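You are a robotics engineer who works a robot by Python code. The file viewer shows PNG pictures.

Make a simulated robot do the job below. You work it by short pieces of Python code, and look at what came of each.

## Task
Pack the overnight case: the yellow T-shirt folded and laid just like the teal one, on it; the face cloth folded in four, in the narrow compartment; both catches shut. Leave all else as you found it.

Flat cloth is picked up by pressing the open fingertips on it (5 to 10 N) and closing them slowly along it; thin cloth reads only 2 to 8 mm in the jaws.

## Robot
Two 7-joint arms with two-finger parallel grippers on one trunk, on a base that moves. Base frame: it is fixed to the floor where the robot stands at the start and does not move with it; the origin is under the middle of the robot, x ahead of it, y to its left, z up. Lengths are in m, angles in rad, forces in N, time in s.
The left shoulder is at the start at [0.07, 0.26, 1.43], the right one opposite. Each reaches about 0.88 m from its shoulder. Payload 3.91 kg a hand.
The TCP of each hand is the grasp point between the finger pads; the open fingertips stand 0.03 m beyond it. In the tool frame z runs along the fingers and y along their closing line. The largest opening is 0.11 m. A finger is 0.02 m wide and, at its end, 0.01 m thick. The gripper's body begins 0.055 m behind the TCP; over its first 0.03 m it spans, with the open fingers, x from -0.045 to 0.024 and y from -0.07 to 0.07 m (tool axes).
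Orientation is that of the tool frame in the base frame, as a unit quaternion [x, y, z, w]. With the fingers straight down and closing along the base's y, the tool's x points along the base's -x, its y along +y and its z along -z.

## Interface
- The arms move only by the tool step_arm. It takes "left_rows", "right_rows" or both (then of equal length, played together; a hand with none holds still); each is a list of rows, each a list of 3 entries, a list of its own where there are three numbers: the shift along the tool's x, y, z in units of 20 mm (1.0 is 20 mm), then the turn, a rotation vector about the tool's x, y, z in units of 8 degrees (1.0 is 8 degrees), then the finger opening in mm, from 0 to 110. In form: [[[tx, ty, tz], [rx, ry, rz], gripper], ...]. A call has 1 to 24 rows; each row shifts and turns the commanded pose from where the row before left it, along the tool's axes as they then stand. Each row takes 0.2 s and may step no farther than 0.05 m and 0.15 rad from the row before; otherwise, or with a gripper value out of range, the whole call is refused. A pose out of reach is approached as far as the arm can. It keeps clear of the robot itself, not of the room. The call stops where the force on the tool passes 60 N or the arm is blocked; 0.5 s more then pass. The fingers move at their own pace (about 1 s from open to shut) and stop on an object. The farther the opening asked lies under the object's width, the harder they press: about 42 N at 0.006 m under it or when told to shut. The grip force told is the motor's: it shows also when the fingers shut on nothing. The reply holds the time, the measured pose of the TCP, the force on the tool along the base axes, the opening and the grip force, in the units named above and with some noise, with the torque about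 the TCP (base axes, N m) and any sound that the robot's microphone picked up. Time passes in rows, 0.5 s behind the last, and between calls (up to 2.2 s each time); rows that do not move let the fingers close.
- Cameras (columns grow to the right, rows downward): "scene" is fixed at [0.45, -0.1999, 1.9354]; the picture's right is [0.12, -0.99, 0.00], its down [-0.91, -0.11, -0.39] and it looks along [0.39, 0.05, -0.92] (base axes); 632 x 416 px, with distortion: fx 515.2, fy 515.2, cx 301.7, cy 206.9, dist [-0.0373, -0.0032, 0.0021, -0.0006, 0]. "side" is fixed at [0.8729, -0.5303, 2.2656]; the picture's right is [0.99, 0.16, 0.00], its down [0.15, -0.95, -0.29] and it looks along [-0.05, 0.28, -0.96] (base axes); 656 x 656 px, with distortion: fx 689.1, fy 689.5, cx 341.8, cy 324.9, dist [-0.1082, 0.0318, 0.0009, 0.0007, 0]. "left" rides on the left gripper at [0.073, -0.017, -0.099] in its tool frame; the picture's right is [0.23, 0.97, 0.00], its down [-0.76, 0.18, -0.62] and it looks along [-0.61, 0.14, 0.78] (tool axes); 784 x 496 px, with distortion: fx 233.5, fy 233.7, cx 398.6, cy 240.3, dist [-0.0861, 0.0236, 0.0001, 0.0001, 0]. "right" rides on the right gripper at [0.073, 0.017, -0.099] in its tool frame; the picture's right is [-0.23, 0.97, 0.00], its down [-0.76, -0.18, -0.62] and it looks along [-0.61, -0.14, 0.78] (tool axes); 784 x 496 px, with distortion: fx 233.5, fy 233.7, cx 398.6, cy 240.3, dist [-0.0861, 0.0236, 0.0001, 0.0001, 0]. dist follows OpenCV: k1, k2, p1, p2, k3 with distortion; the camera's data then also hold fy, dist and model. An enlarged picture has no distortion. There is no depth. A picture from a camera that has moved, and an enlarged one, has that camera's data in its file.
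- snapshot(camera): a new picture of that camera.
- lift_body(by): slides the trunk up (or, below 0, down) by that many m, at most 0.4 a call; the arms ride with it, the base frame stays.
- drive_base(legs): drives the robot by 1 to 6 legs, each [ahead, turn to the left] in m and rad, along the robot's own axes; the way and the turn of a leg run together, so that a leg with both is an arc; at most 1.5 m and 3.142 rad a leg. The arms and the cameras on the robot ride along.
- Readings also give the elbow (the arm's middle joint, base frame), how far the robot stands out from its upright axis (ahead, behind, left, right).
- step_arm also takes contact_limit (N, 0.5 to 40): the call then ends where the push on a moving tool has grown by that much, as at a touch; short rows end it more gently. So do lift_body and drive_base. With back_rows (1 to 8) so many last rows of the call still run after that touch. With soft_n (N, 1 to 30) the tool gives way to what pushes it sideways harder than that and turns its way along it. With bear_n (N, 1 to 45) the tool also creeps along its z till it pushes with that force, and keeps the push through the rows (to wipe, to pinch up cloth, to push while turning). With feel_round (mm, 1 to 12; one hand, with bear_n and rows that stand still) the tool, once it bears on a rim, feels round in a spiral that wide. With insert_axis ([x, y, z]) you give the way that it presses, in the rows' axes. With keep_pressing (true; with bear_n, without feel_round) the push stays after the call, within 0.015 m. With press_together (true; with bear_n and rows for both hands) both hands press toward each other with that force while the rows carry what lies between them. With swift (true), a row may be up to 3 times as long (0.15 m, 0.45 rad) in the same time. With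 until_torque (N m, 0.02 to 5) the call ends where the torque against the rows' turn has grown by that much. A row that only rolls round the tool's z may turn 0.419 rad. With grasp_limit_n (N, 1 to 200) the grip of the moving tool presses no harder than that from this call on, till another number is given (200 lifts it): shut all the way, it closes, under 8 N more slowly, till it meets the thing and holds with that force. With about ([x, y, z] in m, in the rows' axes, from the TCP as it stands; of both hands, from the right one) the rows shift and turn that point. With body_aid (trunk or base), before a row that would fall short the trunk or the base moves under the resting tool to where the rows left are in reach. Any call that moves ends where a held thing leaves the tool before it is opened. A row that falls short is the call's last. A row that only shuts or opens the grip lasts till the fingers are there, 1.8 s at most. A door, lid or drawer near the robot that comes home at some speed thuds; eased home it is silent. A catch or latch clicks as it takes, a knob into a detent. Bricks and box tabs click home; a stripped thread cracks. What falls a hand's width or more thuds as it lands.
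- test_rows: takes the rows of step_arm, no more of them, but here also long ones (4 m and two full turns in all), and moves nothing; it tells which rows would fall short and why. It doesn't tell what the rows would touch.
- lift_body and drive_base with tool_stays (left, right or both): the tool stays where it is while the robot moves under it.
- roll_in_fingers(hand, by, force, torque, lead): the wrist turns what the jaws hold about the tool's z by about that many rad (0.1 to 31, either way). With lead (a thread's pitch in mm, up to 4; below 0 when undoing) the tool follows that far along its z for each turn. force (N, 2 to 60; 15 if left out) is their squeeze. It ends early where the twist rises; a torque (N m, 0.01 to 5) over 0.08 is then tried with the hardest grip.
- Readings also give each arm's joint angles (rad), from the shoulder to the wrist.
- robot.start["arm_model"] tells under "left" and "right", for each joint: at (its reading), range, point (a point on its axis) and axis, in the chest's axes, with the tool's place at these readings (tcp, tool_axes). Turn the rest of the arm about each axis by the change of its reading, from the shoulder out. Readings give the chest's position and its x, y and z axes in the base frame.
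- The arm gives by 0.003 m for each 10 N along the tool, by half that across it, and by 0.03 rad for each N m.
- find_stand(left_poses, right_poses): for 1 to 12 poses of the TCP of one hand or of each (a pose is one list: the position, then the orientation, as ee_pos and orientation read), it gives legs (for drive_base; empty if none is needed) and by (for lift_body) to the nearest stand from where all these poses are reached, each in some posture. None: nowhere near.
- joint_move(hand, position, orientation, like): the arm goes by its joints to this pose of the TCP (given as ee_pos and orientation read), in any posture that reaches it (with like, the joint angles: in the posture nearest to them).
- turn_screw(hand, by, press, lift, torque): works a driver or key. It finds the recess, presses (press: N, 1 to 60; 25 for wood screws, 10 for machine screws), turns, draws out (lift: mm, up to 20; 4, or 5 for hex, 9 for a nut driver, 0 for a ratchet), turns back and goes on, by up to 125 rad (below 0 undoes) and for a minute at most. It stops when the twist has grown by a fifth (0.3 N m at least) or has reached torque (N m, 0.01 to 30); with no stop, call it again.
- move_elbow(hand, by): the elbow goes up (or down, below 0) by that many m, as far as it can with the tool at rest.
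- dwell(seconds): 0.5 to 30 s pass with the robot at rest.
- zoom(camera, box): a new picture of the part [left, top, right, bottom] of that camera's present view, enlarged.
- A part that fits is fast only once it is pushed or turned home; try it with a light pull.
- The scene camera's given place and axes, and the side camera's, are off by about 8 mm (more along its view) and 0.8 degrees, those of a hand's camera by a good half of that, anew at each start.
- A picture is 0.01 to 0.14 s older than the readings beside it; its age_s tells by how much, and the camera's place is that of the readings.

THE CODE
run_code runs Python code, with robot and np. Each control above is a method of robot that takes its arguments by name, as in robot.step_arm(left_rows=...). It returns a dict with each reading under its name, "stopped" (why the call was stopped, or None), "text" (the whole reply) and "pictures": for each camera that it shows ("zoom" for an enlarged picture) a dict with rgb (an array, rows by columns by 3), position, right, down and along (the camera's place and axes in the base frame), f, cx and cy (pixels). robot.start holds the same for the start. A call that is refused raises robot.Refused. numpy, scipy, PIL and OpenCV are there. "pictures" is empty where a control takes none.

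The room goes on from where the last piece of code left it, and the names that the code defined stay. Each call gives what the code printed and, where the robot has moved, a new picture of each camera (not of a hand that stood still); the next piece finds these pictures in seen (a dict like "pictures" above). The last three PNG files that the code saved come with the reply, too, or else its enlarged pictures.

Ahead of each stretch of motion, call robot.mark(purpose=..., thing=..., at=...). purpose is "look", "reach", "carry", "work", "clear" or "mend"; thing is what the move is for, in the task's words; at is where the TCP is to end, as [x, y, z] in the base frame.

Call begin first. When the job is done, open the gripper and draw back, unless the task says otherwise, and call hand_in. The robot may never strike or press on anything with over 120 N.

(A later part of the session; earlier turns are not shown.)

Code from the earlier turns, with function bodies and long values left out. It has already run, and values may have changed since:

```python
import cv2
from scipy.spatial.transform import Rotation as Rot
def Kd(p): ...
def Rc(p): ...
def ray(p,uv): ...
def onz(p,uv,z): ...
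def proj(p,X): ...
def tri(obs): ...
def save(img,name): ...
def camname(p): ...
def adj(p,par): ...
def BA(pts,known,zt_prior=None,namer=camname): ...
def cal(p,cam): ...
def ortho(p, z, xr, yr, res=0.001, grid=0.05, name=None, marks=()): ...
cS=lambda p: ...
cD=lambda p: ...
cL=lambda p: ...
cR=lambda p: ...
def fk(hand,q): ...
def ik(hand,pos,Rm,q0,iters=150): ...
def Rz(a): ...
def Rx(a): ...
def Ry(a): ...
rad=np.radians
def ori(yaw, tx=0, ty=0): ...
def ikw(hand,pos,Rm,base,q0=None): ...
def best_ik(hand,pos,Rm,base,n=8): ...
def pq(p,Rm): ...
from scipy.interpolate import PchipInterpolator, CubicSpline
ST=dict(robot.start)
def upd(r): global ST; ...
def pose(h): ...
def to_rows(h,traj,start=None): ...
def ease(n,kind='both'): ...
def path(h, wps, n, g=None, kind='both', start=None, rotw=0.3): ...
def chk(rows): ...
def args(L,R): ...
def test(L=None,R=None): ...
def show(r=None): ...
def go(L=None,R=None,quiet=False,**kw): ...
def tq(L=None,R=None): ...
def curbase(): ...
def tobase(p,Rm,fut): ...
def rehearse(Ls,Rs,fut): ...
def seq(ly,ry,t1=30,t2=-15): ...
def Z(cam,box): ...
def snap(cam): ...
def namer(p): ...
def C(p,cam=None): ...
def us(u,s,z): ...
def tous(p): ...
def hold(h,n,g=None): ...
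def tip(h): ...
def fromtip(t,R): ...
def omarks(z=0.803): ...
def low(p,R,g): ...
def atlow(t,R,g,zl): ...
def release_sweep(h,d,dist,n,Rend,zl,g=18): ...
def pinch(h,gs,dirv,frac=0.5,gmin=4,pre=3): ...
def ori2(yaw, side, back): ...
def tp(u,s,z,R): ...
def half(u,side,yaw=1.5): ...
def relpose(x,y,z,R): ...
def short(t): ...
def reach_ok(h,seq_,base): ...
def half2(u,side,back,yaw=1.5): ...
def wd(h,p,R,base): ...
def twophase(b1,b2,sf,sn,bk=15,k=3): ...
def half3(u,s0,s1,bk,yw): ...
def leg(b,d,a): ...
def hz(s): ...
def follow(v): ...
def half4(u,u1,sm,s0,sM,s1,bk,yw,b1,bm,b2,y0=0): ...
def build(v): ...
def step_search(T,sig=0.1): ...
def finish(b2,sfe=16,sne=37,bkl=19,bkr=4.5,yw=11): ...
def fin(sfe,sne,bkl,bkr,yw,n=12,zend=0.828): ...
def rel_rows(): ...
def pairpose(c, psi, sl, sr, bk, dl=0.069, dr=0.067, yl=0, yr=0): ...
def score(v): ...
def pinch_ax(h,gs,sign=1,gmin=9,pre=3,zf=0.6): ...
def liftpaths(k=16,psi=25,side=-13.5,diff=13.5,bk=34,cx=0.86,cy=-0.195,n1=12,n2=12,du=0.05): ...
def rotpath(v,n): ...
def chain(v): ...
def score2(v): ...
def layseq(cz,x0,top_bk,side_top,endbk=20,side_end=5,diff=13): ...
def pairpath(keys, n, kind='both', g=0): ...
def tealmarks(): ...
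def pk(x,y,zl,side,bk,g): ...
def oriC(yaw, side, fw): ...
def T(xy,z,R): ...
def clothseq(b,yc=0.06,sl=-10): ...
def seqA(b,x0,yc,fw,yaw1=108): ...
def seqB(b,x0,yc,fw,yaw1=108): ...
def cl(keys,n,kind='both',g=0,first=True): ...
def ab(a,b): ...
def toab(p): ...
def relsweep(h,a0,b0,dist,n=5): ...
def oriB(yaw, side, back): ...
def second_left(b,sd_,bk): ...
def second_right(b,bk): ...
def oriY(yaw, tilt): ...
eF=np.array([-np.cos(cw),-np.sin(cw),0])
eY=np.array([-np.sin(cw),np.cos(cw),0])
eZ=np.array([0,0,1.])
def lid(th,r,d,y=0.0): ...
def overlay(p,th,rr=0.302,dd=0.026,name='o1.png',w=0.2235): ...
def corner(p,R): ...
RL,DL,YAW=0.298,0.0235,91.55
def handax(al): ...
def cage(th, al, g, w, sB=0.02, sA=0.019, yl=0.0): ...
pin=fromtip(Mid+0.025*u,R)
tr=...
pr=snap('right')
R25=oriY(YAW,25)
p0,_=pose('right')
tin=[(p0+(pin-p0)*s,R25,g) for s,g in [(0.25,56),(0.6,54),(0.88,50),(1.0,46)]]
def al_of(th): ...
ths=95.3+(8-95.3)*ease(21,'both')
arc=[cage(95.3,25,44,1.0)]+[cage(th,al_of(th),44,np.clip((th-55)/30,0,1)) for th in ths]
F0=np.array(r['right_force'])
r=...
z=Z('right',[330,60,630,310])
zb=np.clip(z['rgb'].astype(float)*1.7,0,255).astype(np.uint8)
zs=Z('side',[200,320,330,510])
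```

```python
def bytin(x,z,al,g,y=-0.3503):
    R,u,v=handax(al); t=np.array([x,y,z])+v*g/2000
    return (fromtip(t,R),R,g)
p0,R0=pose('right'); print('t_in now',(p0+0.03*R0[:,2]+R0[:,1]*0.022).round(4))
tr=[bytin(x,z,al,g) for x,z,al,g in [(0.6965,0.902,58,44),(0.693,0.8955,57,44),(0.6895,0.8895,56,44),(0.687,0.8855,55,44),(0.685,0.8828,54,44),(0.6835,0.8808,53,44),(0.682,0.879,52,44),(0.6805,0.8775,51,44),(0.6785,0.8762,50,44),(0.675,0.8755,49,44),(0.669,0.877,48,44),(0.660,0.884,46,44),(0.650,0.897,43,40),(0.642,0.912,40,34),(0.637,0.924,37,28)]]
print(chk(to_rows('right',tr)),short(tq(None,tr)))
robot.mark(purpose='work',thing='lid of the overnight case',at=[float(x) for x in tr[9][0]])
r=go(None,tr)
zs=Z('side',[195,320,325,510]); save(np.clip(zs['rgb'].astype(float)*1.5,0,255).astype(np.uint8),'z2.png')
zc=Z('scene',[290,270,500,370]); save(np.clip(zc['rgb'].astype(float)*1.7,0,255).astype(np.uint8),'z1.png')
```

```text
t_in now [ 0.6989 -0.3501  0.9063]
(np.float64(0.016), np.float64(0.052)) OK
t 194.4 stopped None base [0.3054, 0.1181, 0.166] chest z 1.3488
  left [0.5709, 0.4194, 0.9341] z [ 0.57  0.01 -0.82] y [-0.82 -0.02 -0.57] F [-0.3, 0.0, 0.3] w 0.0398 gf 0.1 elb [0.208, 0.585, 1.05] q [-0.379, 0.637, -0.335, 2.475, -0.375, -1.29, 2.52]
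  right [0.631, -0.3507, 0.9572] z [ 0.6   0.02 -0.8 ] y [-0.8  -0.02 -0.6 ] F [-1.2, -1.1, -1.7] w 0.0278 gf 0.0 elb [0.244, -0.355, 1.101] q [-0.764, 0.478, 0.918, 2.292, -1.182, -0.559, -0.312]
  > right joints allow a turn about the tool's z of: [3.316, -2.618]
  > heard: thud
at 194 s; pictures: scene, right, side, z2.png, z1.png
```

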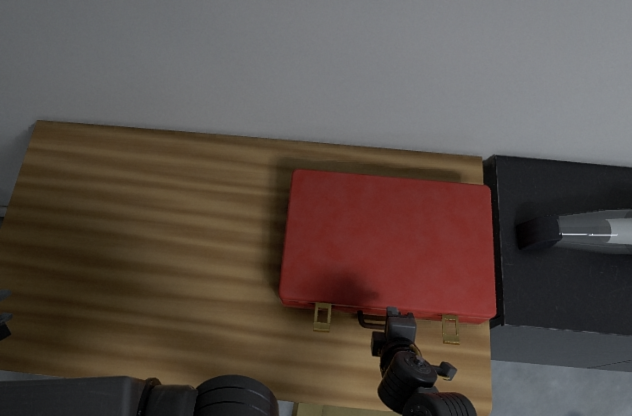

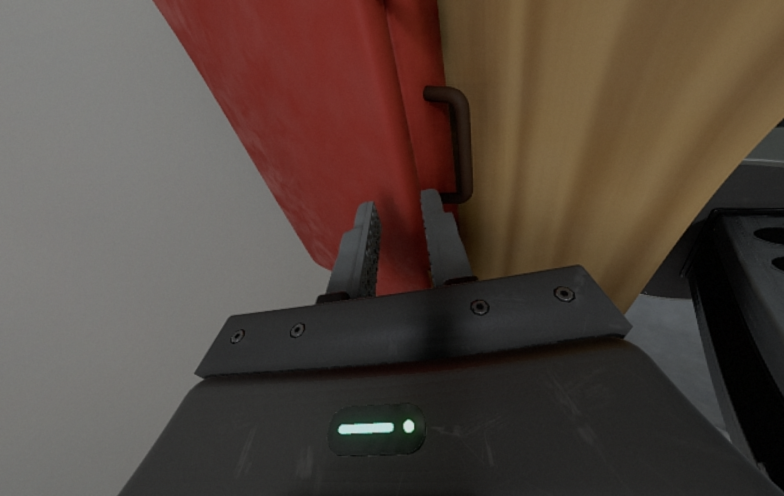

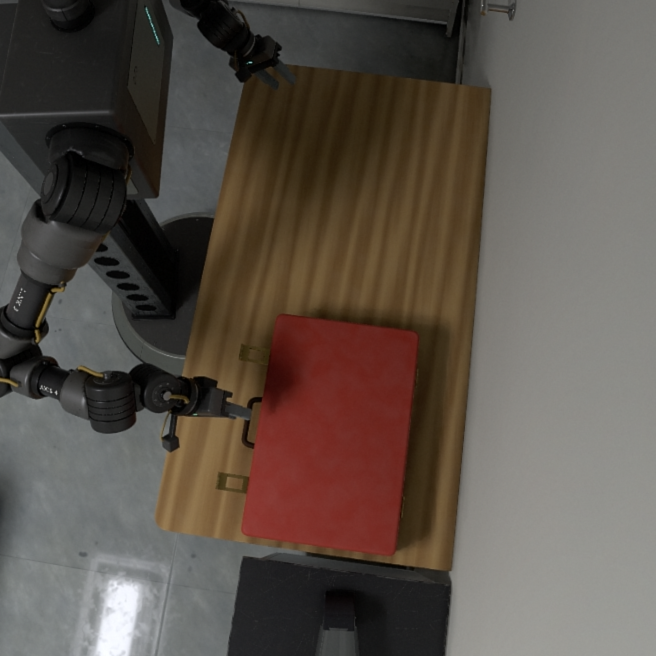

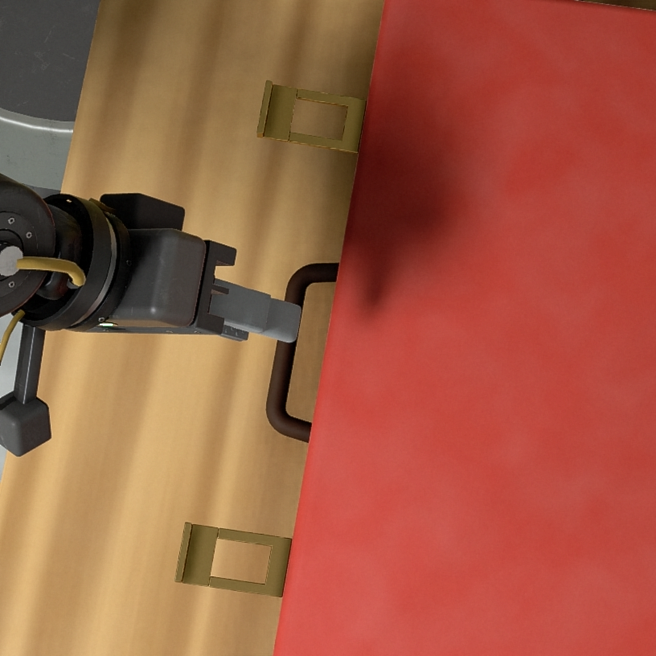

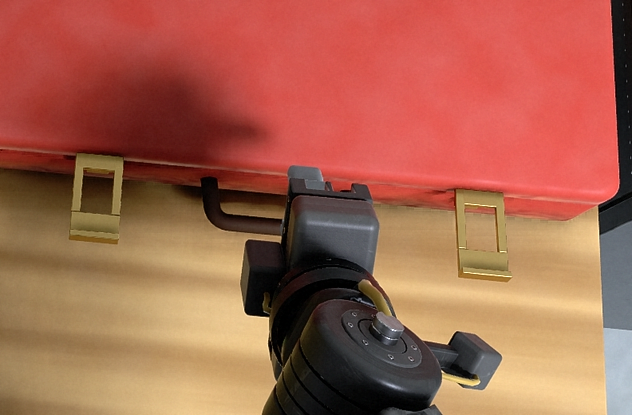

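```python
def br(p,k=1.5): return np.clip(p['rgb'].astype(float)*k,0,255).astype(np.uint8)
sR=Z('side',[205,455,265,515]); cR=Z('scene',[420,305,490,351])
sL=Z('side',[225,325,285,385]); cL=Z('scene',[290,293,360,339])
def side_by(a,b):
    h=max(a.shape[0],b.shape[0]); o=np.zeros((h,a.shape[1]+b.shape[1],3),np.uint8); o[:a.shape[0],:a.shape[1]]=a; o[:b.shape[0],a.shape[1]:]=b; return o
save(side_by(br(sR),br(cR,1.7)),'z1.png'); save(side_by(br(sL,1.8),br(cL,2.0)),'z2.png')
zr=Z('right',[340,0,500,200]); save(br(zr,2.0),'z3.png')
print(sR['rgb'].shape,cR['rgb'].shape)
```

```text
(656, 656, 3) (415, 632, 3)
at 194 s; pictures: z1.png, z2.png, z3.png
```

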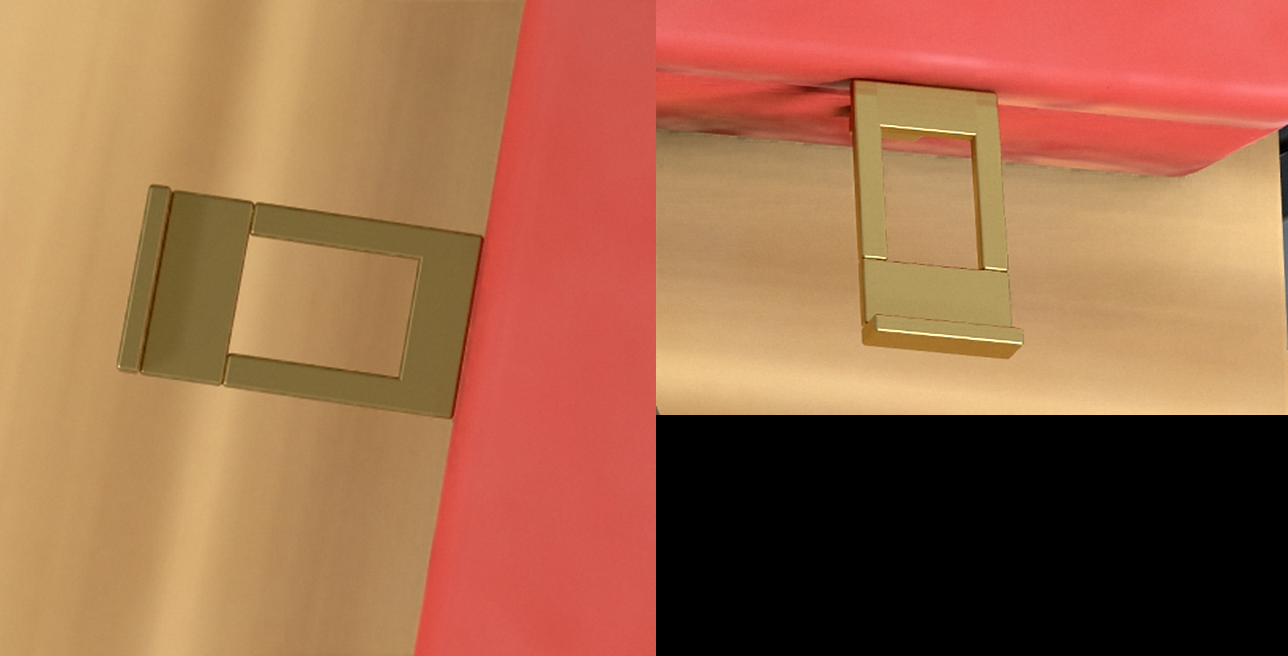

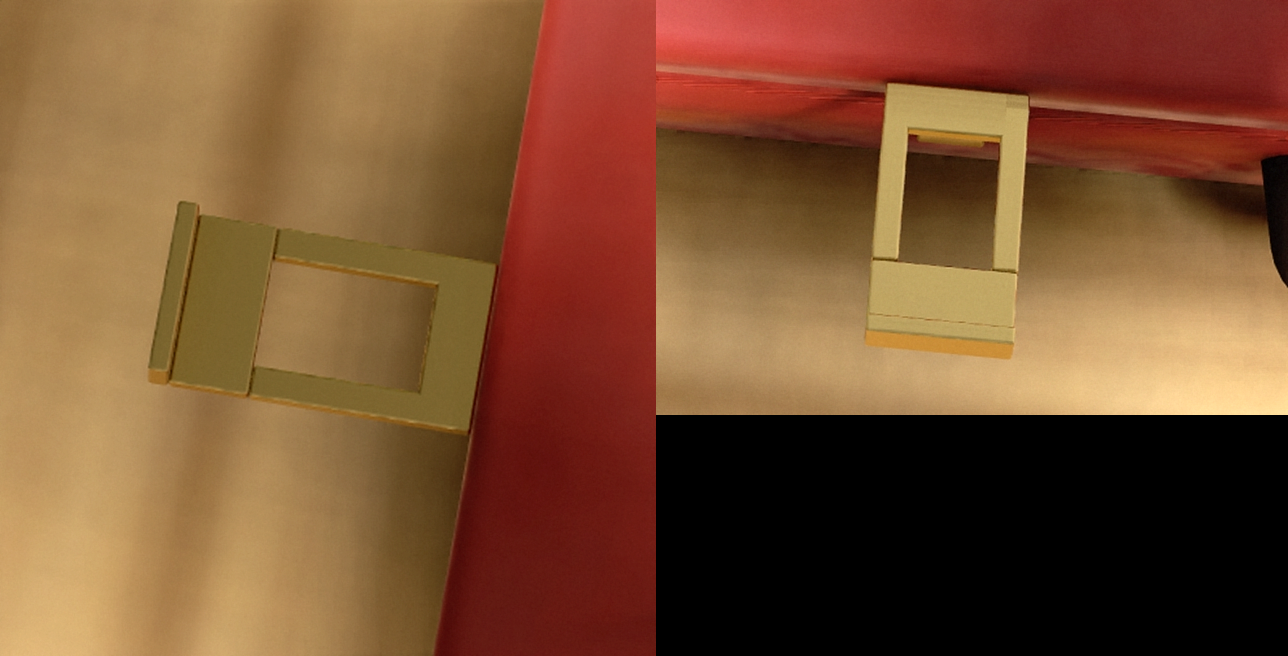

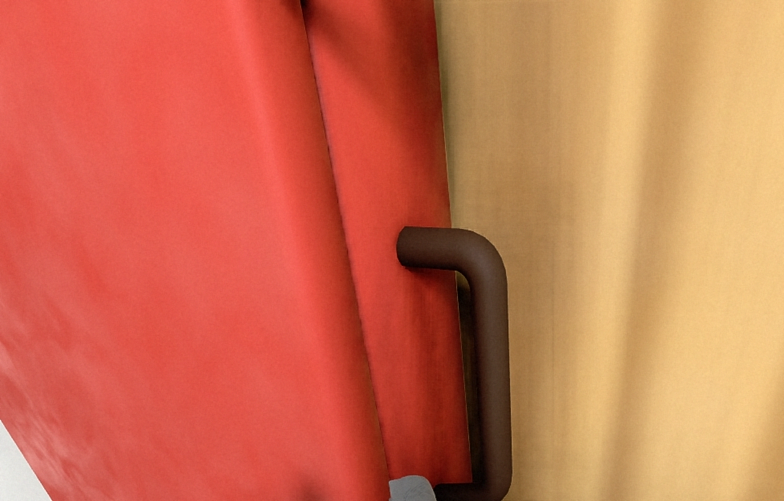

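```python
P={}
for nm,s,c,a,b in [('R lip+',sR,cR,(150,186),(222,330)),('R lip-',sR,cR,(118,370),(367,342)),('R base+',sR,cR,(483,237),(197,80)),('R base-',sR,cR,(452,417),(341,93)),('R win out',sR,cR,(250,235),(230,259)),('R win in',sR,cR,(421,258),(225,125)),
                   ('L lip+',sL,cL,(179,203),(211,329)),('L lip-',sL,cL,(149,368),(357,342)),('L base+',sL,cL,(496,265),(232,84)),('L base-',sL,cL,(468,430),(373,96)),('L win out',sL,cL,(273,259),(242,260)),('L win in',sL,cL,(438,284),(252,128))]:
    X,res=tri([(C(s),a),(C(c),b)]); P[nm]=X; print(nm,X.round(4),res)
for k in 'RL':
    lip=(P[k+' lip+']+P[k+' lip-'])/2; b=(P[k+' base+']+P[k+' base-'])/2; d=lip-b
    print(k,lip.round(4),b.round(4),np.linalg.norm(d).round(4),np.degrees(np.arctan2(d[2],np.hypot(d[0],d[1]))).round(1))
    d=P[k+' win out']-P[k+' win in']; print('  plate angle',np.degrees(np.arctan2(d[2],np.hypot(d[0],d[1]))).round(1))
```

```text
R lip+ [ 0.6194 -0.4636  0.9011] [0.0003 0.0003]
R lip- [ 0.6205 -0.4961  0.8999] [0. 0.]
R base+ [ 0.6782 -0.4619  0.8828] [0.0003 0.0003]
R base- [ 0.679  -0.4944  0.8836] [0.0004 0.0004]
R win out [ 0.6372 -0.4685  0.8889] [0. 0.]
R win in [ 0.6681 -0.4676  0.8856] [0.0004 0.0004]
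L lip+ [ 0.6131 -0.2032  0.9029] [0.0003 0.0003]
L lip- [ 0.614  -0.2354  0.9033] [0.0003 0.0003]
L base+ [ 0.6714 -0.2017  0.8861] [0.0005 0.0005]
L base- [ 0.6724 -0.234   0.8864] [0.0005 0.0005]
L win out [ 0.6308 -0.2084  0.8922] [0.0002 0.0002]
L win in [ 0.6616 -0.2074  0.8876] [0.0005 0.0005]
R [ 0.6199 -0.4799  0.9005] [ 0.6786 -0.4782  0.8832] 0.0612 16.4
  plate angle 6.2
L [ 0.6136 -0.2193  0.9031] [ 0.6719 -0.2178  0.8862] 0.0607 16.1
  plate angle 8.5
at 194 s; pictures: none, as the robot has not moved
```

```python
PIV={'R':np.array([0.6775,-0.4782,0.8835]),'L':np.array([0.6708,-0.2178,0.8845])}
RC=0.059
def catchpose(k,psi,al,back=0.0,bias=0.001):
    R,u,v=handax(al); a=rad(psi)
    lp=PIV[k]+RC*(np.cos(a)*eF-np.sin(a)*eZ)
    return (fromtip(lp+bias*v-back*u,R),R,0)
def al_c(psi): return float(np.interp(psi,[-18,80],[25,50]))
hov=catchpose('R',-18,25,back=0.016)
print(hov[0].round(4), (hov[0]+0.03*hov[1][:,2]).round(4))
tr=path('right',[((0.612,-0.43,0.956),oriY(YAW,29)),((0.603,-0.472,0.95),oriY(YAW,25.5)),hov[:2]],9,g=[20,12,4,0,0,0,0,0,0])
psis=np.r_[np.linspace(-18,66,13),70,73.5,76.5,79,81,82.5]
push=[catchpose('R',-18,25,back=0.007)]+[catchpose('R',p,al_c(p)) for p in psis]
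print([round(low(*t),3) for t in tr]); print(chk(to_rows('right',tr+push)),short(tq(None,tr+push[::2])))
robot.mark(purpose='reach',thing='right catch',at=[float(x) for x in hov[0]])
r=go(None,tr)
zr=Z('right',[300,100,500,300]); img=br(zr,1.7)
for X in [P['R lip+'],P['R lip-'],P['R base+'],P['R base-']]:
    uv=proj(C(zr),X)[0]; cv2.circle(img,(int(uv[0]),int(uv[1])),3,(0,255,255),-1)
save(img,'z1.png')
```

```text
[ 0.6029 -0.4802  0.9438] [ 0.6156 -0.4799  0.9167]
[np.float64(0.922), np.float64(0.924), np.float64(0.926), np.float64(0.927), np.float64(0.926), np.float64(0.925), np.float64(0.923), np.float64(0.919), np.float64(0.913)]
(np.float64(0.019), np.float64(0.031)) OK
t 196.5 stopped None base [0.3054, 0.1181, 0.166] chest z 1.3486
  left [0.5709, 0.4193, 0.9342] z [ 0.57  0.01 -0.82] y [-0.82 -0.01 -0.57] F [-0.3, -0.1, 0.3] w 0.0398 gf 0.1 elb [0.209, 0.586, 1.05] q [-0.377, 0.641, -0.339, 2.475, -0.374, -1.292, 2.522]
  right [0.6023, -0.4799, 0.9437] z [ 0.42  0.01 -0.91] y [-0.91 -0.03 -0.42] F [-0.9, -0.7, -1.1] w 0.0 gf 32.1 elb [0.265, -0.418, 1.16] q [-0.873, 0.688, 1.051, 1.904, -1.269, -0.361, -0.421]
  > right joints allow a turn about the tool's z of: [3.316, -2.618]
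at 197 s; pictures: scene, right, side, z1.png
```

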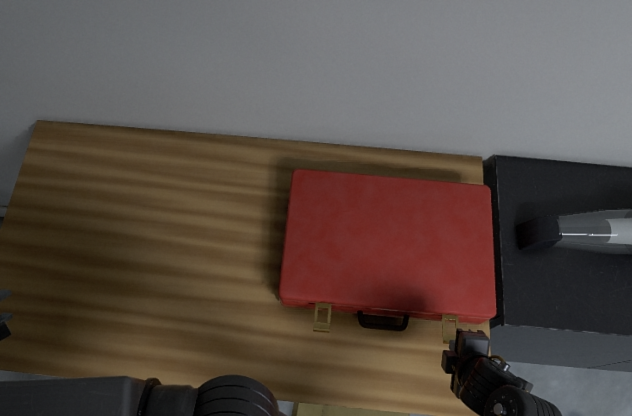

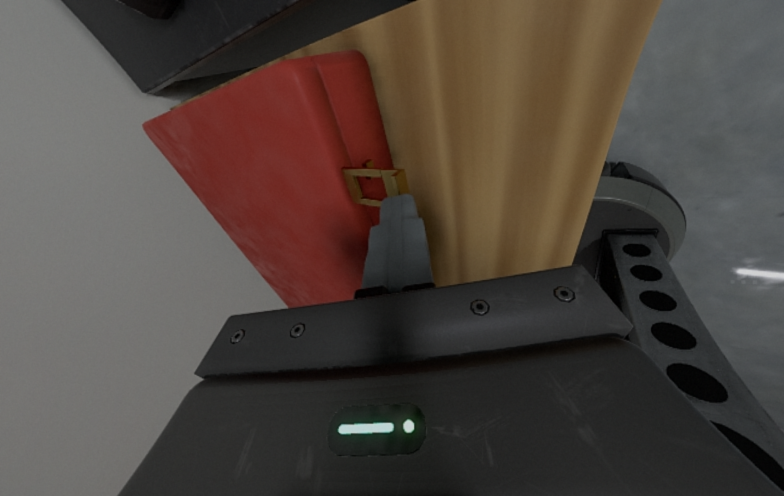

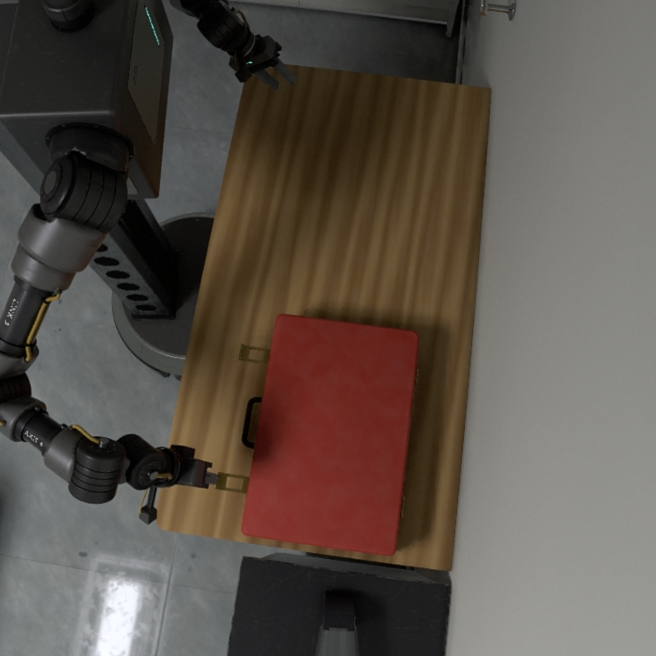

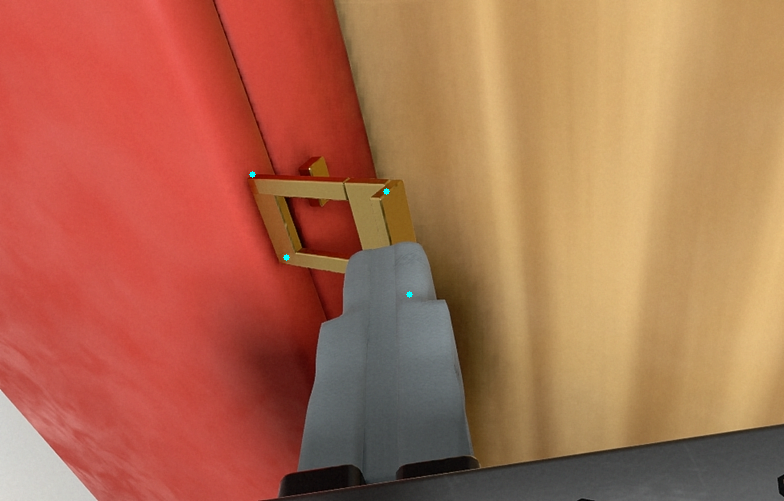

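```python
robot.mark(purpose='work',thing='right catch',at=[float(x) for x in push[-1][0]])
r=go(None,push,contact_limit=14)
print(push[-1][0].round(4))
zr=Z('right',[300,100,500,300]); save(br(zr,1.9),'z1.png')
```

```text
t 202.4 stopped stopped in row 20 (right hand): the force on the tool changed by as much as was asked; the commanded pose now lies on the row's line, as far along as the tool got base [0.3054, 0.1181, 0.166] chest z 1.349
  left [0.5705, 0.4197, 0.9341] z [ 0.57  0.01 -0.82] y [-0.82 -0.02 -0.57] F [-0.4, 0.1, 0.2] w 0.0398 gf 0.0 elb [0.208, 0.585, 1.05] q [-0.38, 0.635, -0.333, 2.475, -0.377, -1.29, 2.519]
  right [0.6426, -0.4792, 0.8478] z [ 0.77  0.02 -0.64] y [-0.64 -0.02 -0.77] F [-2.8, -2.8, 0.9] w 0.0 gf 32.5 elb [0.27, -0.33, 1.065] q [-0.625, 0.414, 0.923, 1.536, -0.852, -0.093, -1.098]
  > right joints allow a turn about the tool's z of: [4.363, -2.793]
  > heard: click
  > stopped in row 20 (right hand): the force on the tool changed by as much as was asked; the commanded pose now lies on the row's line, as far along as the tool got
[ 0.6475 -0.479   0.8451]
at 202 s; pictures: scene, right, side, z1.png
```

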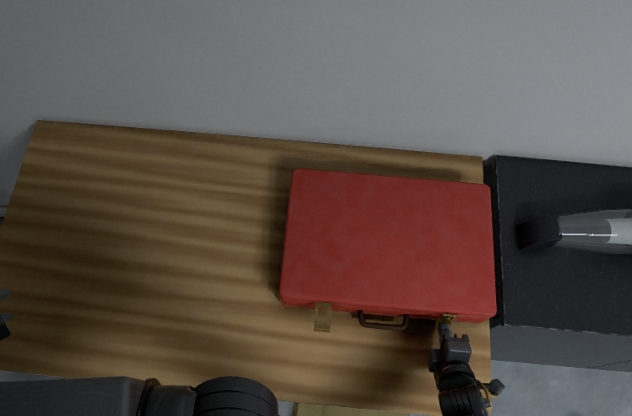

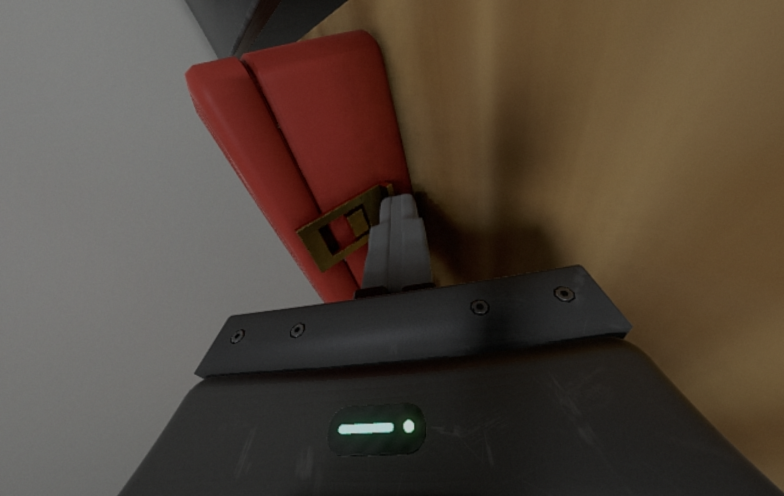

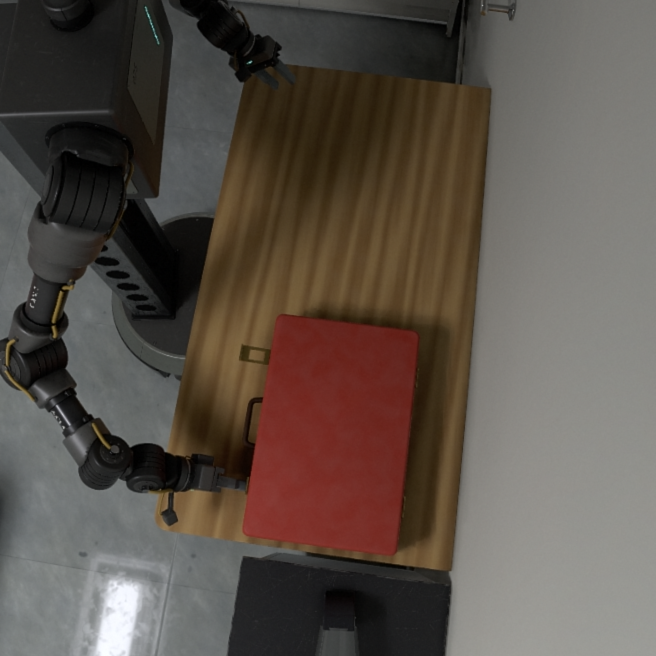

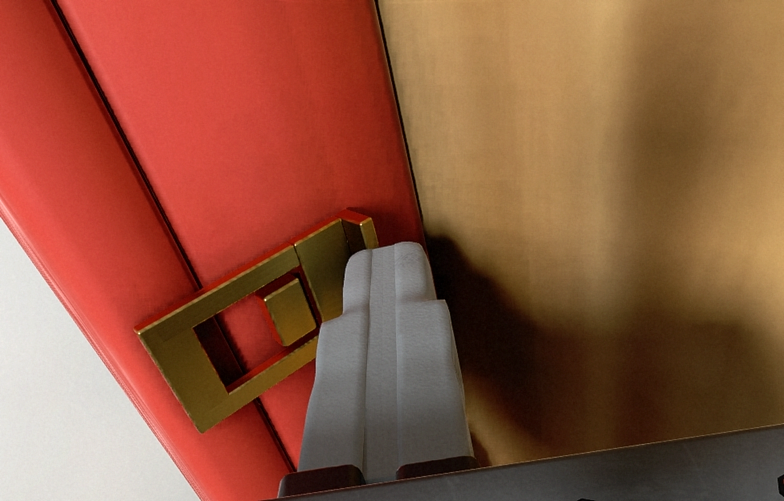

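```python
def drawcatch(pic,k,psis,name,kk=1.9):
    img=br(pic,kk)
    for psi,col in psis:
        a=rad(psi); er=np.cos(a)*eF-np.sin(a)*eZ; n=np.sin(a)*eF+np.cos(a)*eZ
        for rho,h in [(0,0.0015),(0.041,0.0015),(0.056,0.0015),(0.0595,0.010)]:
            for sy in (-0.016,0.016):
                uv=proj(C(pic),PIV[k]+rho*er+h*n+sy*eY)[0]; cv2.circle(img,(int(uv[0]),int(uv[1])),2,col,-1)
    save(img,name)
drawcatch(zr,'R',[(90,(0,255,255)),(82,(255,0,255))],'z1.png')
hovL=catchpose('L',-18,25,back=0.016); p0,R0=pose('right')
tr=path('right',[((0.618,-0.474,0.872),oriY(YAW,47)),((0.592,-0.42,0.925),oriY(YAW,38)),((0.59,-0.30,0.953),oriY(YAW,28)),((0.594,-0.232,0.953),oriY(YAW,25.3)),hovL[:2]],15,g=0)
pushL=[catchpose('L',-18,25,back=0.007)]+[catchpose('L',p,al_c(p)) for p in psis]
for t in tr: print((t[0]+0.03*t[1][:,2]).round(3),round(low(*t),3))
print(chk(to_rows('right',tr+pushL)),tq(None,tr+pushL[::3]+pushL[-1:]))
```

```text
[ 0.655 -0.478  0.837] 0.831
[ 0.643 -0.475  0.848] 0.842
[ 0.633 -0.469  0.861] 0.855
[ 0.623 -0.455  0.877] 0.871
[ 0.614 -0.436  0.893] 0.887
[ 0.61  -0.415  0.903] 0.898
[ 0.608 -0.391  0.911] 0.907
[ 0.607 -0.365  0.919] 0.914
[ 0.606 -0.338  0.924] 0.92
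[ 0.605 -0.312  0.926] 0.922
[ 0.604 -0.288  0.926] 0.923
[ 0.605 -0.265  0.926] 0.923
[ 0.606 -0.245  0.926] 0.923
[ 0.607 -0.23   0.926] 0.922
[ 0.609 -0.219  0.918] 0.914
(np.float64(0.028), np.float64(0.047)) right hand would fall short: row 12, 13, 14 (row 12: joint 4 at its end (1 is at the shoulder); short by 0.006 m and 0.0 rad; another posture of the arm reaches the last pose)
at 202 s; pictures: scene, side, z1.png
```

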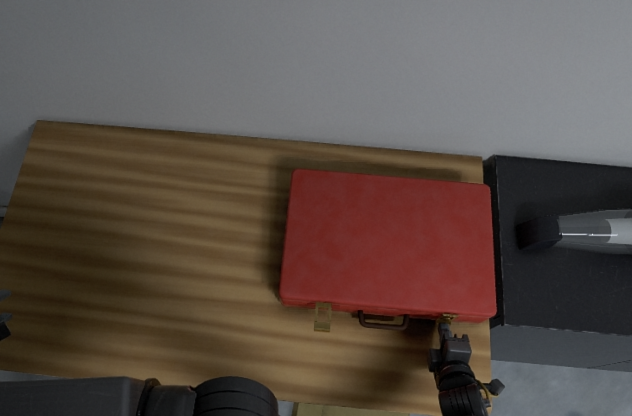

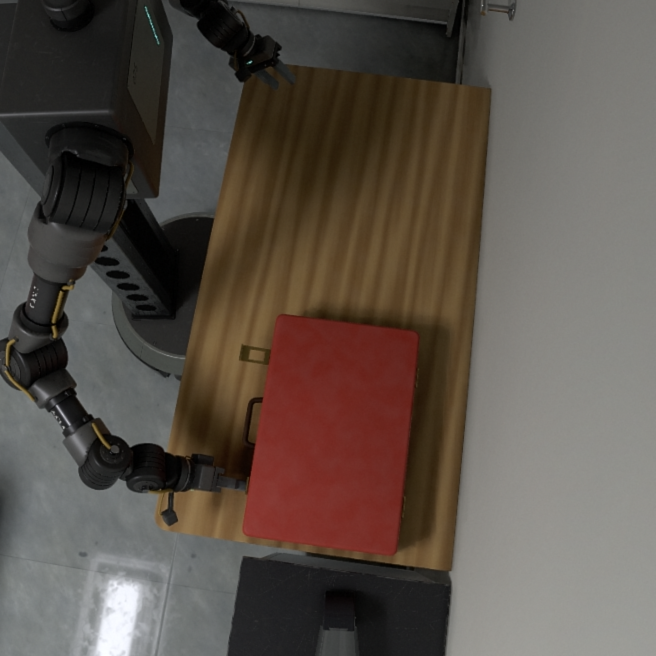

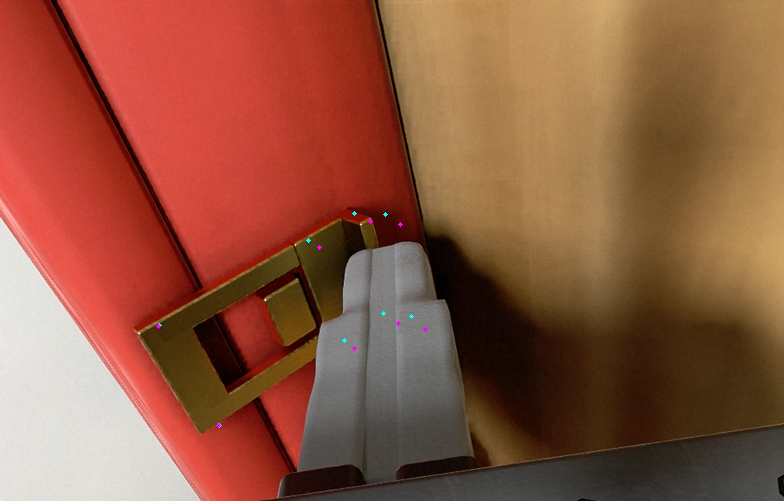

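```python
def catchpose2(k,psi,al,side=0,back=0.0,bias=0.001):
    R,u,v=handax(al); a=rad(psi)
    R2=Rot.from_rotvec(v*rad(side)).as_matrix()@R     # side>0: fingers lean toward +y
    lp=PIV[k]+RC*(np.cos(a)*eF-np.sin(a)*eZ)
    return (fromtip(lp+bias*v-(back+0.008*np.sin(rad(abs(side))))*u,R2),R2,0)
print(catchpose2('L',-18,30,10)[1][:,2])
def planL(a0,side):
    alc=lambda p: float(np.interp(p,[-18,80],[a0,50])); sd=lambda p: float(np.interp(p,[-18,50],[side,0])); bi=lambda p: float(np.interp(p,[-18,80],[0.001,0.004]))
    hv=catchpose2('L',-18,a0,side,back=0.014)
    Rm=hv[1]
    w=[((0.618,-0.474,0.872),oriY(YAW,47)),((0.592,-0.42,0.915),oriY(YAW,41)),T((0.607,-0.30),0.919,Rm),T((0.607,-0.24),0.920,Rm),hv[:2]]
    tr=path('right',w,15,g=0)
    pu=[catchpose2('L',-18,a0,side,back=0.006)]+[catchpose2('L',p,alc(p),sd(p),bias=bi(p)) for p in psis]
    return tr,pu
for a0,side in [(25,0),(32,0),(36,0),(30,6),(30,10)]:
    t_,p_=planL(a0,side); print(a0,side,short(tq(None,t_+p_[::3]+p_[-1:])),short(tq(None,t_[2::4]+t_[-1:]+p_)))
```

```text
[ 0.4875  0.1869 -0.8529]
Traceback (most recent call last):
  File "code107", line 16, in <module>
    t_,p_=planL(a0,side); print(a0,side,short(tq(None,t_+p_[::3]+p_[-1:])),short(tq(None,t_[2::4]+t_[-1:]+p_)))
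                                                                                 ~~^^^^^^^^^^^^^^^^^^^^^^^^^^
  File "code14", line 3, in tq
    return robot.test_rows(**args(L,R))['text'].replace('; with body_aid the robot looks for a place from which the rows are in reach','')
           ~~~~~~~~~~~~~~~^^^^^^^^^^^^^
Refused: the rows must be a list of 1 to 24 entries
at 202 s; pictures: scene, side
```

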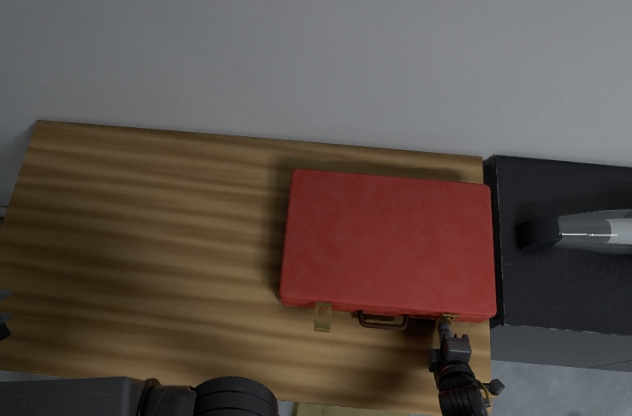

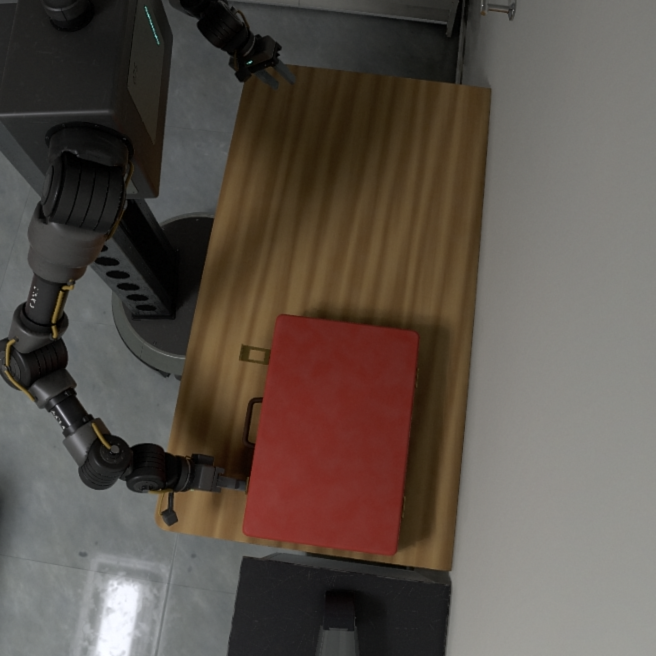

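```python
for a0,side in [(25,0),(32,0),(36,0),(30,6),(30,10)]:
    t_,p_=planL(a0,side); print(a0,side,short(tq(None,t_+p_[::3]+p_[-1:])),'|',short(tq(None,t_[2::4]+p_)))
```

```text
25 0 r:14 joint 4 at its end  | r:4 joint 4 at its end 
32 0 r:14 joint 4 at its end  | r:4 joint 4 at its end 
36 0 OK | OK
30 6 OK | OK
30 10 OK | OK
at 202 s; pictures: scene, side
```

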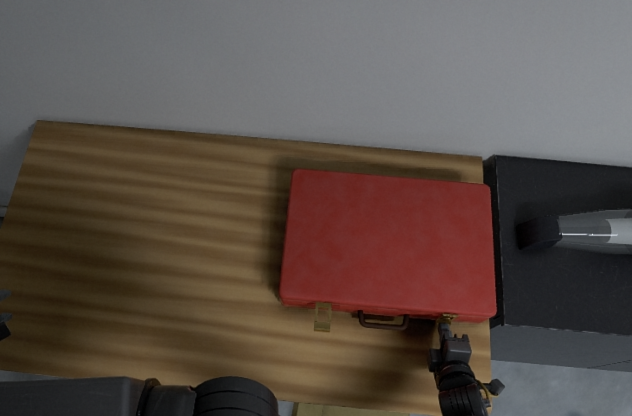

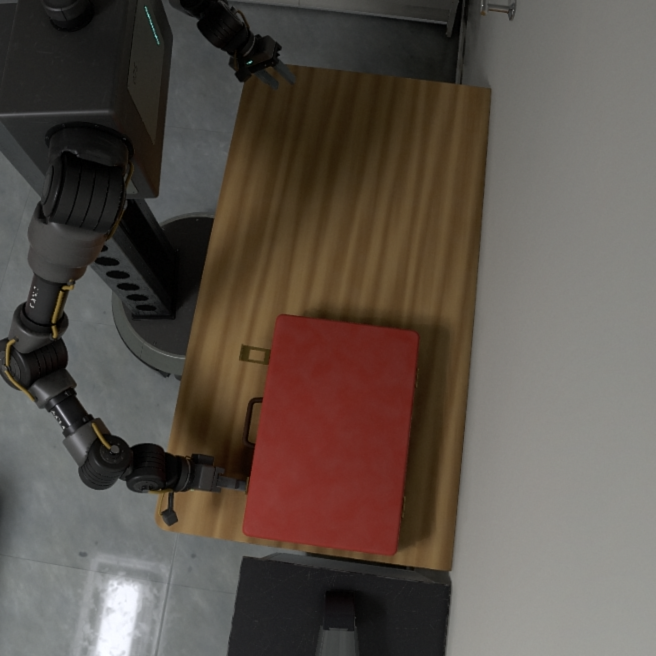

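```python
tr,pushL=planL(30,10)
print([(round((t[0]+0.03*t[1][:,2])[1],3),round(low(*t),3)) for t in tr],chk(to_rows('right',tr+pushL)))
robot.mark(purpose='reach',thing='left catch',at=[float(x) for x in tr[-1][0]])
r=go(None,tr)
zr=Z('right',[300,100,500,300]); img=br(zr,1.9)
for X in [P['L lip+'],P['L lip-'],P['L base+'],P['L base-']]:
    uv=proj(C(zr),X)[0]; cv2.circle(img,(int(uv[0]),int(uv[1])),3,(0,255,255),-1)
save(img,'z1.png')
save(br(Z('scene',[420,295,490,341]),1.7),'z2.png')
```

```text
[(np.float64(-0.478), np.float64(0.831)), (np.float64(-0.475), np.float64(0.841)), (np.float64(-0.469), np.float64(0.853)), (np.float64(-0.455), np.float64(0.867)), (np.float64(-0.435), np.float64(0.88)), (np.float64(-0.413), np.float64(0.889)), (np.float64(-0.389), np.float64(0.898)), (np.float64(-0.363), np.float64(0.905)), (np.float64(-0.337), np.float64(0.91)), (np.float64(-0.311), np.float64(0.913)), (np.float64(-0.287), np.float64(0.914)), (np.float64(-0.266), np.float64(0.915)), (np.float64(-0.247), np.float64(0.915)), (np.float64(-0.232), np.float64(0.914)), (np.float64(-0.22), np.float64(0.911))] (np.float64(0.026), np.float64(0.056))
t 205.9 stopped None base [0.3054, 0.1181, 0.166] chest z 1.3489
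  left [0.5708, 0.4193, 0.9342] z [ 0.57  0.01 -0.82] y [-0.82 -0.01 -0.57] F [-0.8, 0.2, 0.0] w 0.0398 gf 0.1 elb [0.208, 0.585, 1.05] q [-0.379, 0.637, -0.335, 2.475, -0.375, -1.29, 2.52]
  right [0.5932, -0.2248, 0.9408] z [ 0.49  0.19 -0.85] y [-0.87 -0.02 -0.5 ] F [-1.3, -1.1, -1.5] w 0.0 gf 32.1 elb [0.249, -0.364, 1.107] q [-0.789, 0.527, 0.595, 2.505, -1.19, -0.698, -0.031]
  > right joints allow a turn about the tool's z of: [3.142, -2.967]
at 206 s; pictures: scene, right, side, z1.png, z2.png
```

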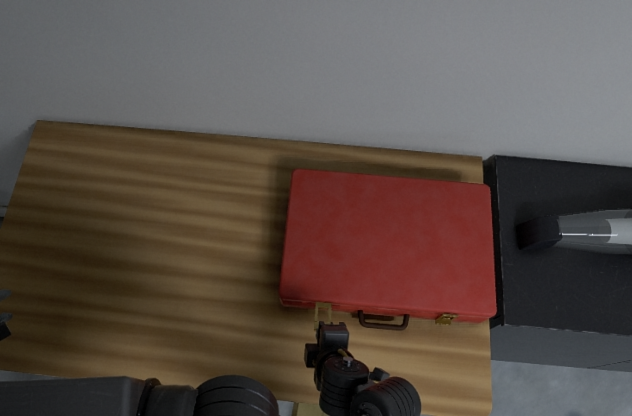

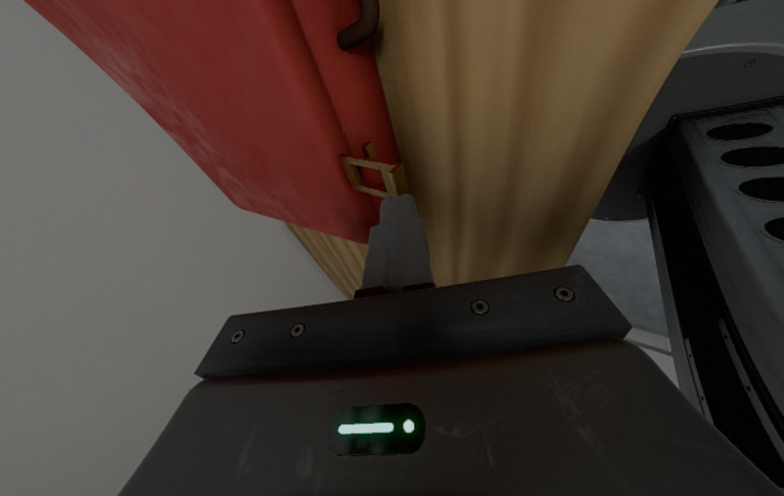

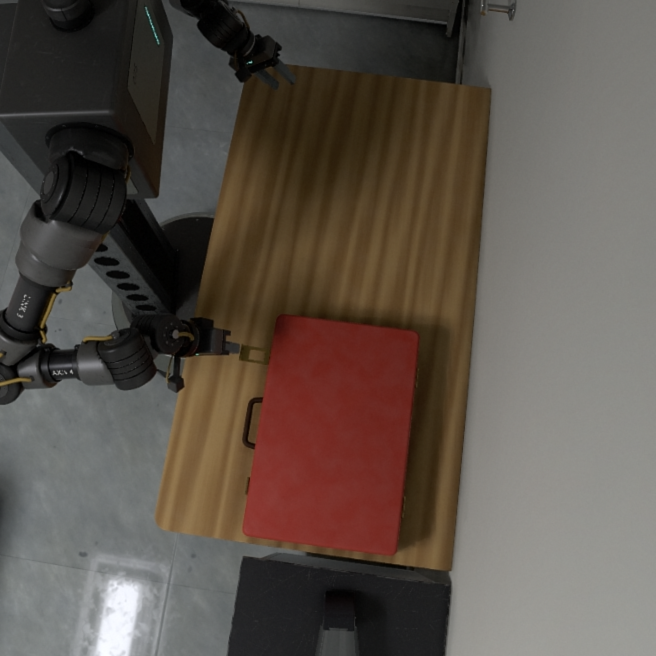

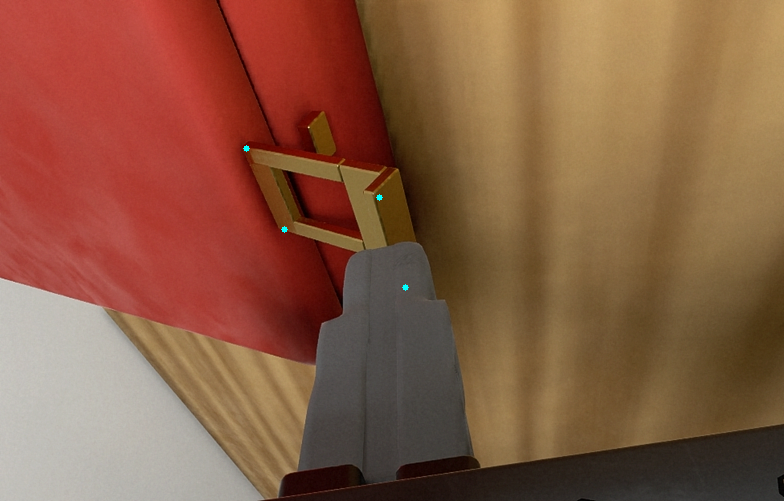

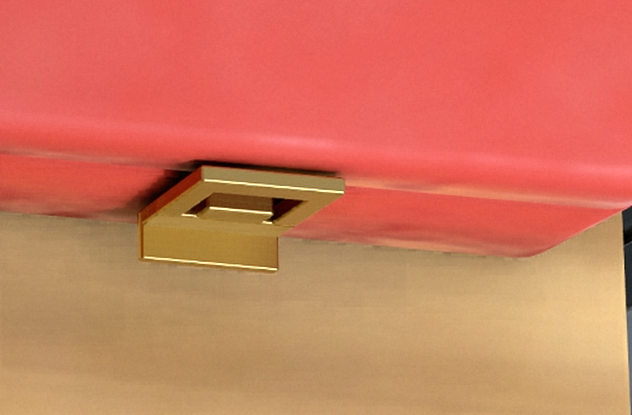

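```python
robot.mark(purpose='work',thing='left catch',at=[float(x) for x in pushL[-1][0]])
r=go(None,pushL,contact_limit=14)
print(pushL[-1][0].round(4))
zr=Z('right',[270,120,470,320]); drawcatch(zr,'L',[(90,(0,255,255)),(82,(255,0,255))],'z1.png',2.2)
```

```text
t 211.7 stopped None base [0.3053, 0.1181, 0.166] chest z 1.3492
  left [0.57, 0.4198, 0.9342] z [ 0.58  0.01 -0.82] y [-0.82 -0.01 -0.58] F [-0.5, 0.0, 0.2] w 0.0398 gf 0.0 elb [0.207, 0.584, 1.05] q [-0.382, 0.634, -0.33, 2.473, -0.379, -1.288, 2.517]
  right [0.6396, -0.2185, 0.8496] z [ 0.77  0.02 -0.64] y [-0.64 -0.02 -0.77] F [-7.4, -2.3, 3.6] w 0.0 gf 32.5 elb [0.218, -0.12, 1.027] q [-0.613, -0.157, 0.663, 2.101, -0.63, -0.517, -1.347]
  > right joints allow a turn about the tool's z of: [0.349, -1.745]
  > heard: click
[ 0.6427 -0.2186  0.8484]
at 212 s; pictures: scene, right, side, z1.png
```

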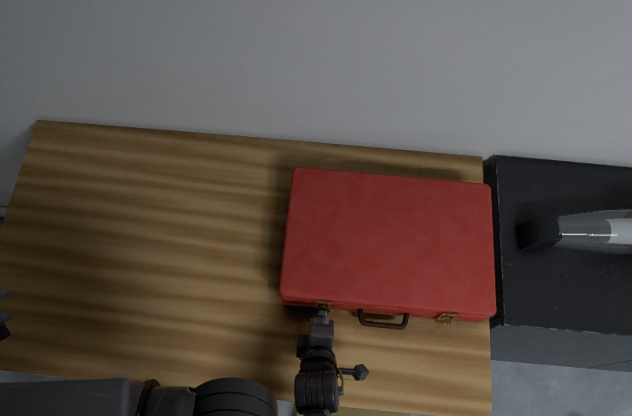

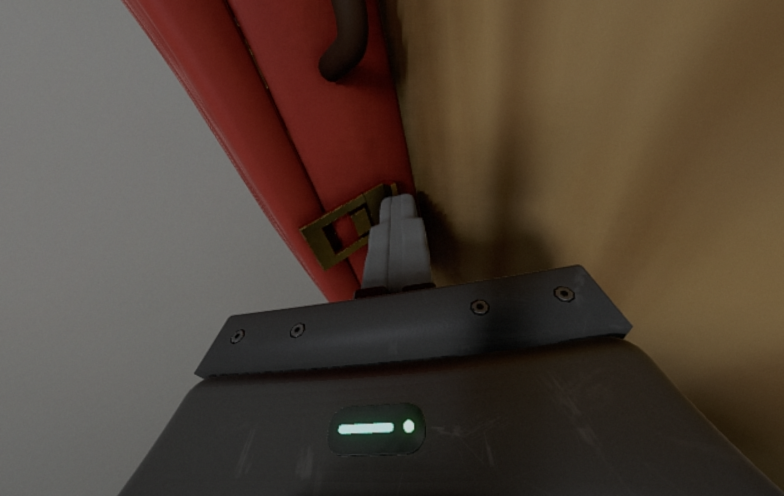

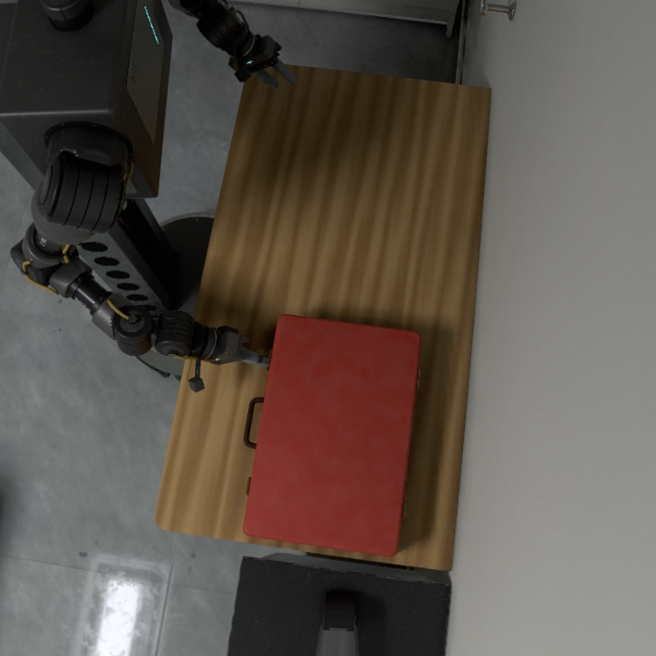

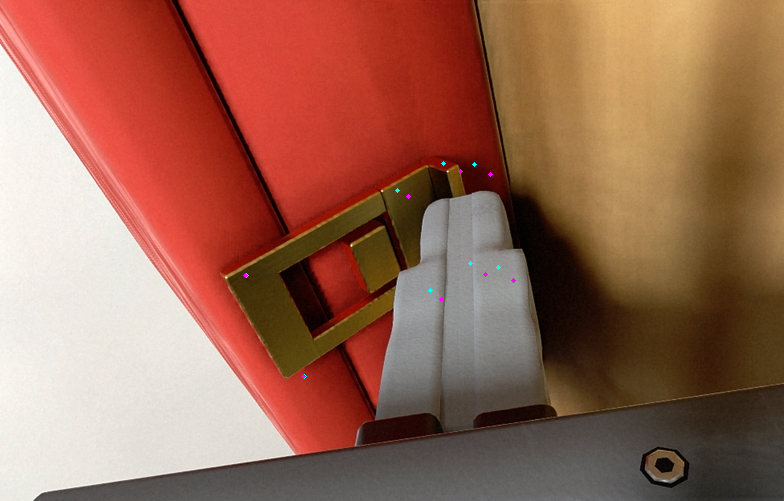

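```python
p0,R0=pose('right'); u=R0[:,2]
tr=path('right',[(p0-0.035*u,R0),((0.575,-0.26,0.925),R0),((0.545,-0.35,0.985),R0)],11,g=[0,0,0,10,25,40,55,70,80,80,80])
print(chk(to_rows('right',tr))); s=short(tq(None,tr)); print(s)
if s=='OK':
    robot.mark(purpose='clear',thing='overnight case',at=[float(x) for x in tr[-1][0]])
    r=go(None,tr)
    save(side_by(br(Z('scene',[290,280,360,326]),2.0),br(Z('scene',[412,293,482,339]),1.7)),'z1.png')
    save(br(Z('side',[210,290,450,580]),1.4),'z2.png')
```

```text
(np.float64(0.027), np.float64(0.0))
OK
t 214.4 stopped None base [0.3054, 0.1181, 0.166] chest z 1.3484
  left [0.5712, 0.4195, 0.9343] z [ 0.57  0.01 -0.82] y [-0.82 -0.02 -0.57] F [-0.5, 0.2, 0.2] w 0.0398 gf 0.0 elb [0.209, 0.587, 1.05] q [-0.375, 0.642, -0.34, 2.477, -0.374, -1.293, 2.525]
  right [0.5486, -0.3508, 0.9831] z [ 0.77  0.02 -0.64] y [-0.64 -0.03 -0.77] F [-1.7, -2.1, -2.1] w 0.0803 gf 0.0 elb [0.142, -0.2451, 1.118] q [-0.939, 0.11, 1.14, 2.335, -0.997, -0.206, -0.709]
  > right joints allow a turn about the tool's z of: [3.665, -2.269]
at 214 s; pictures: scene, right, side, z1.png, z2.png
```

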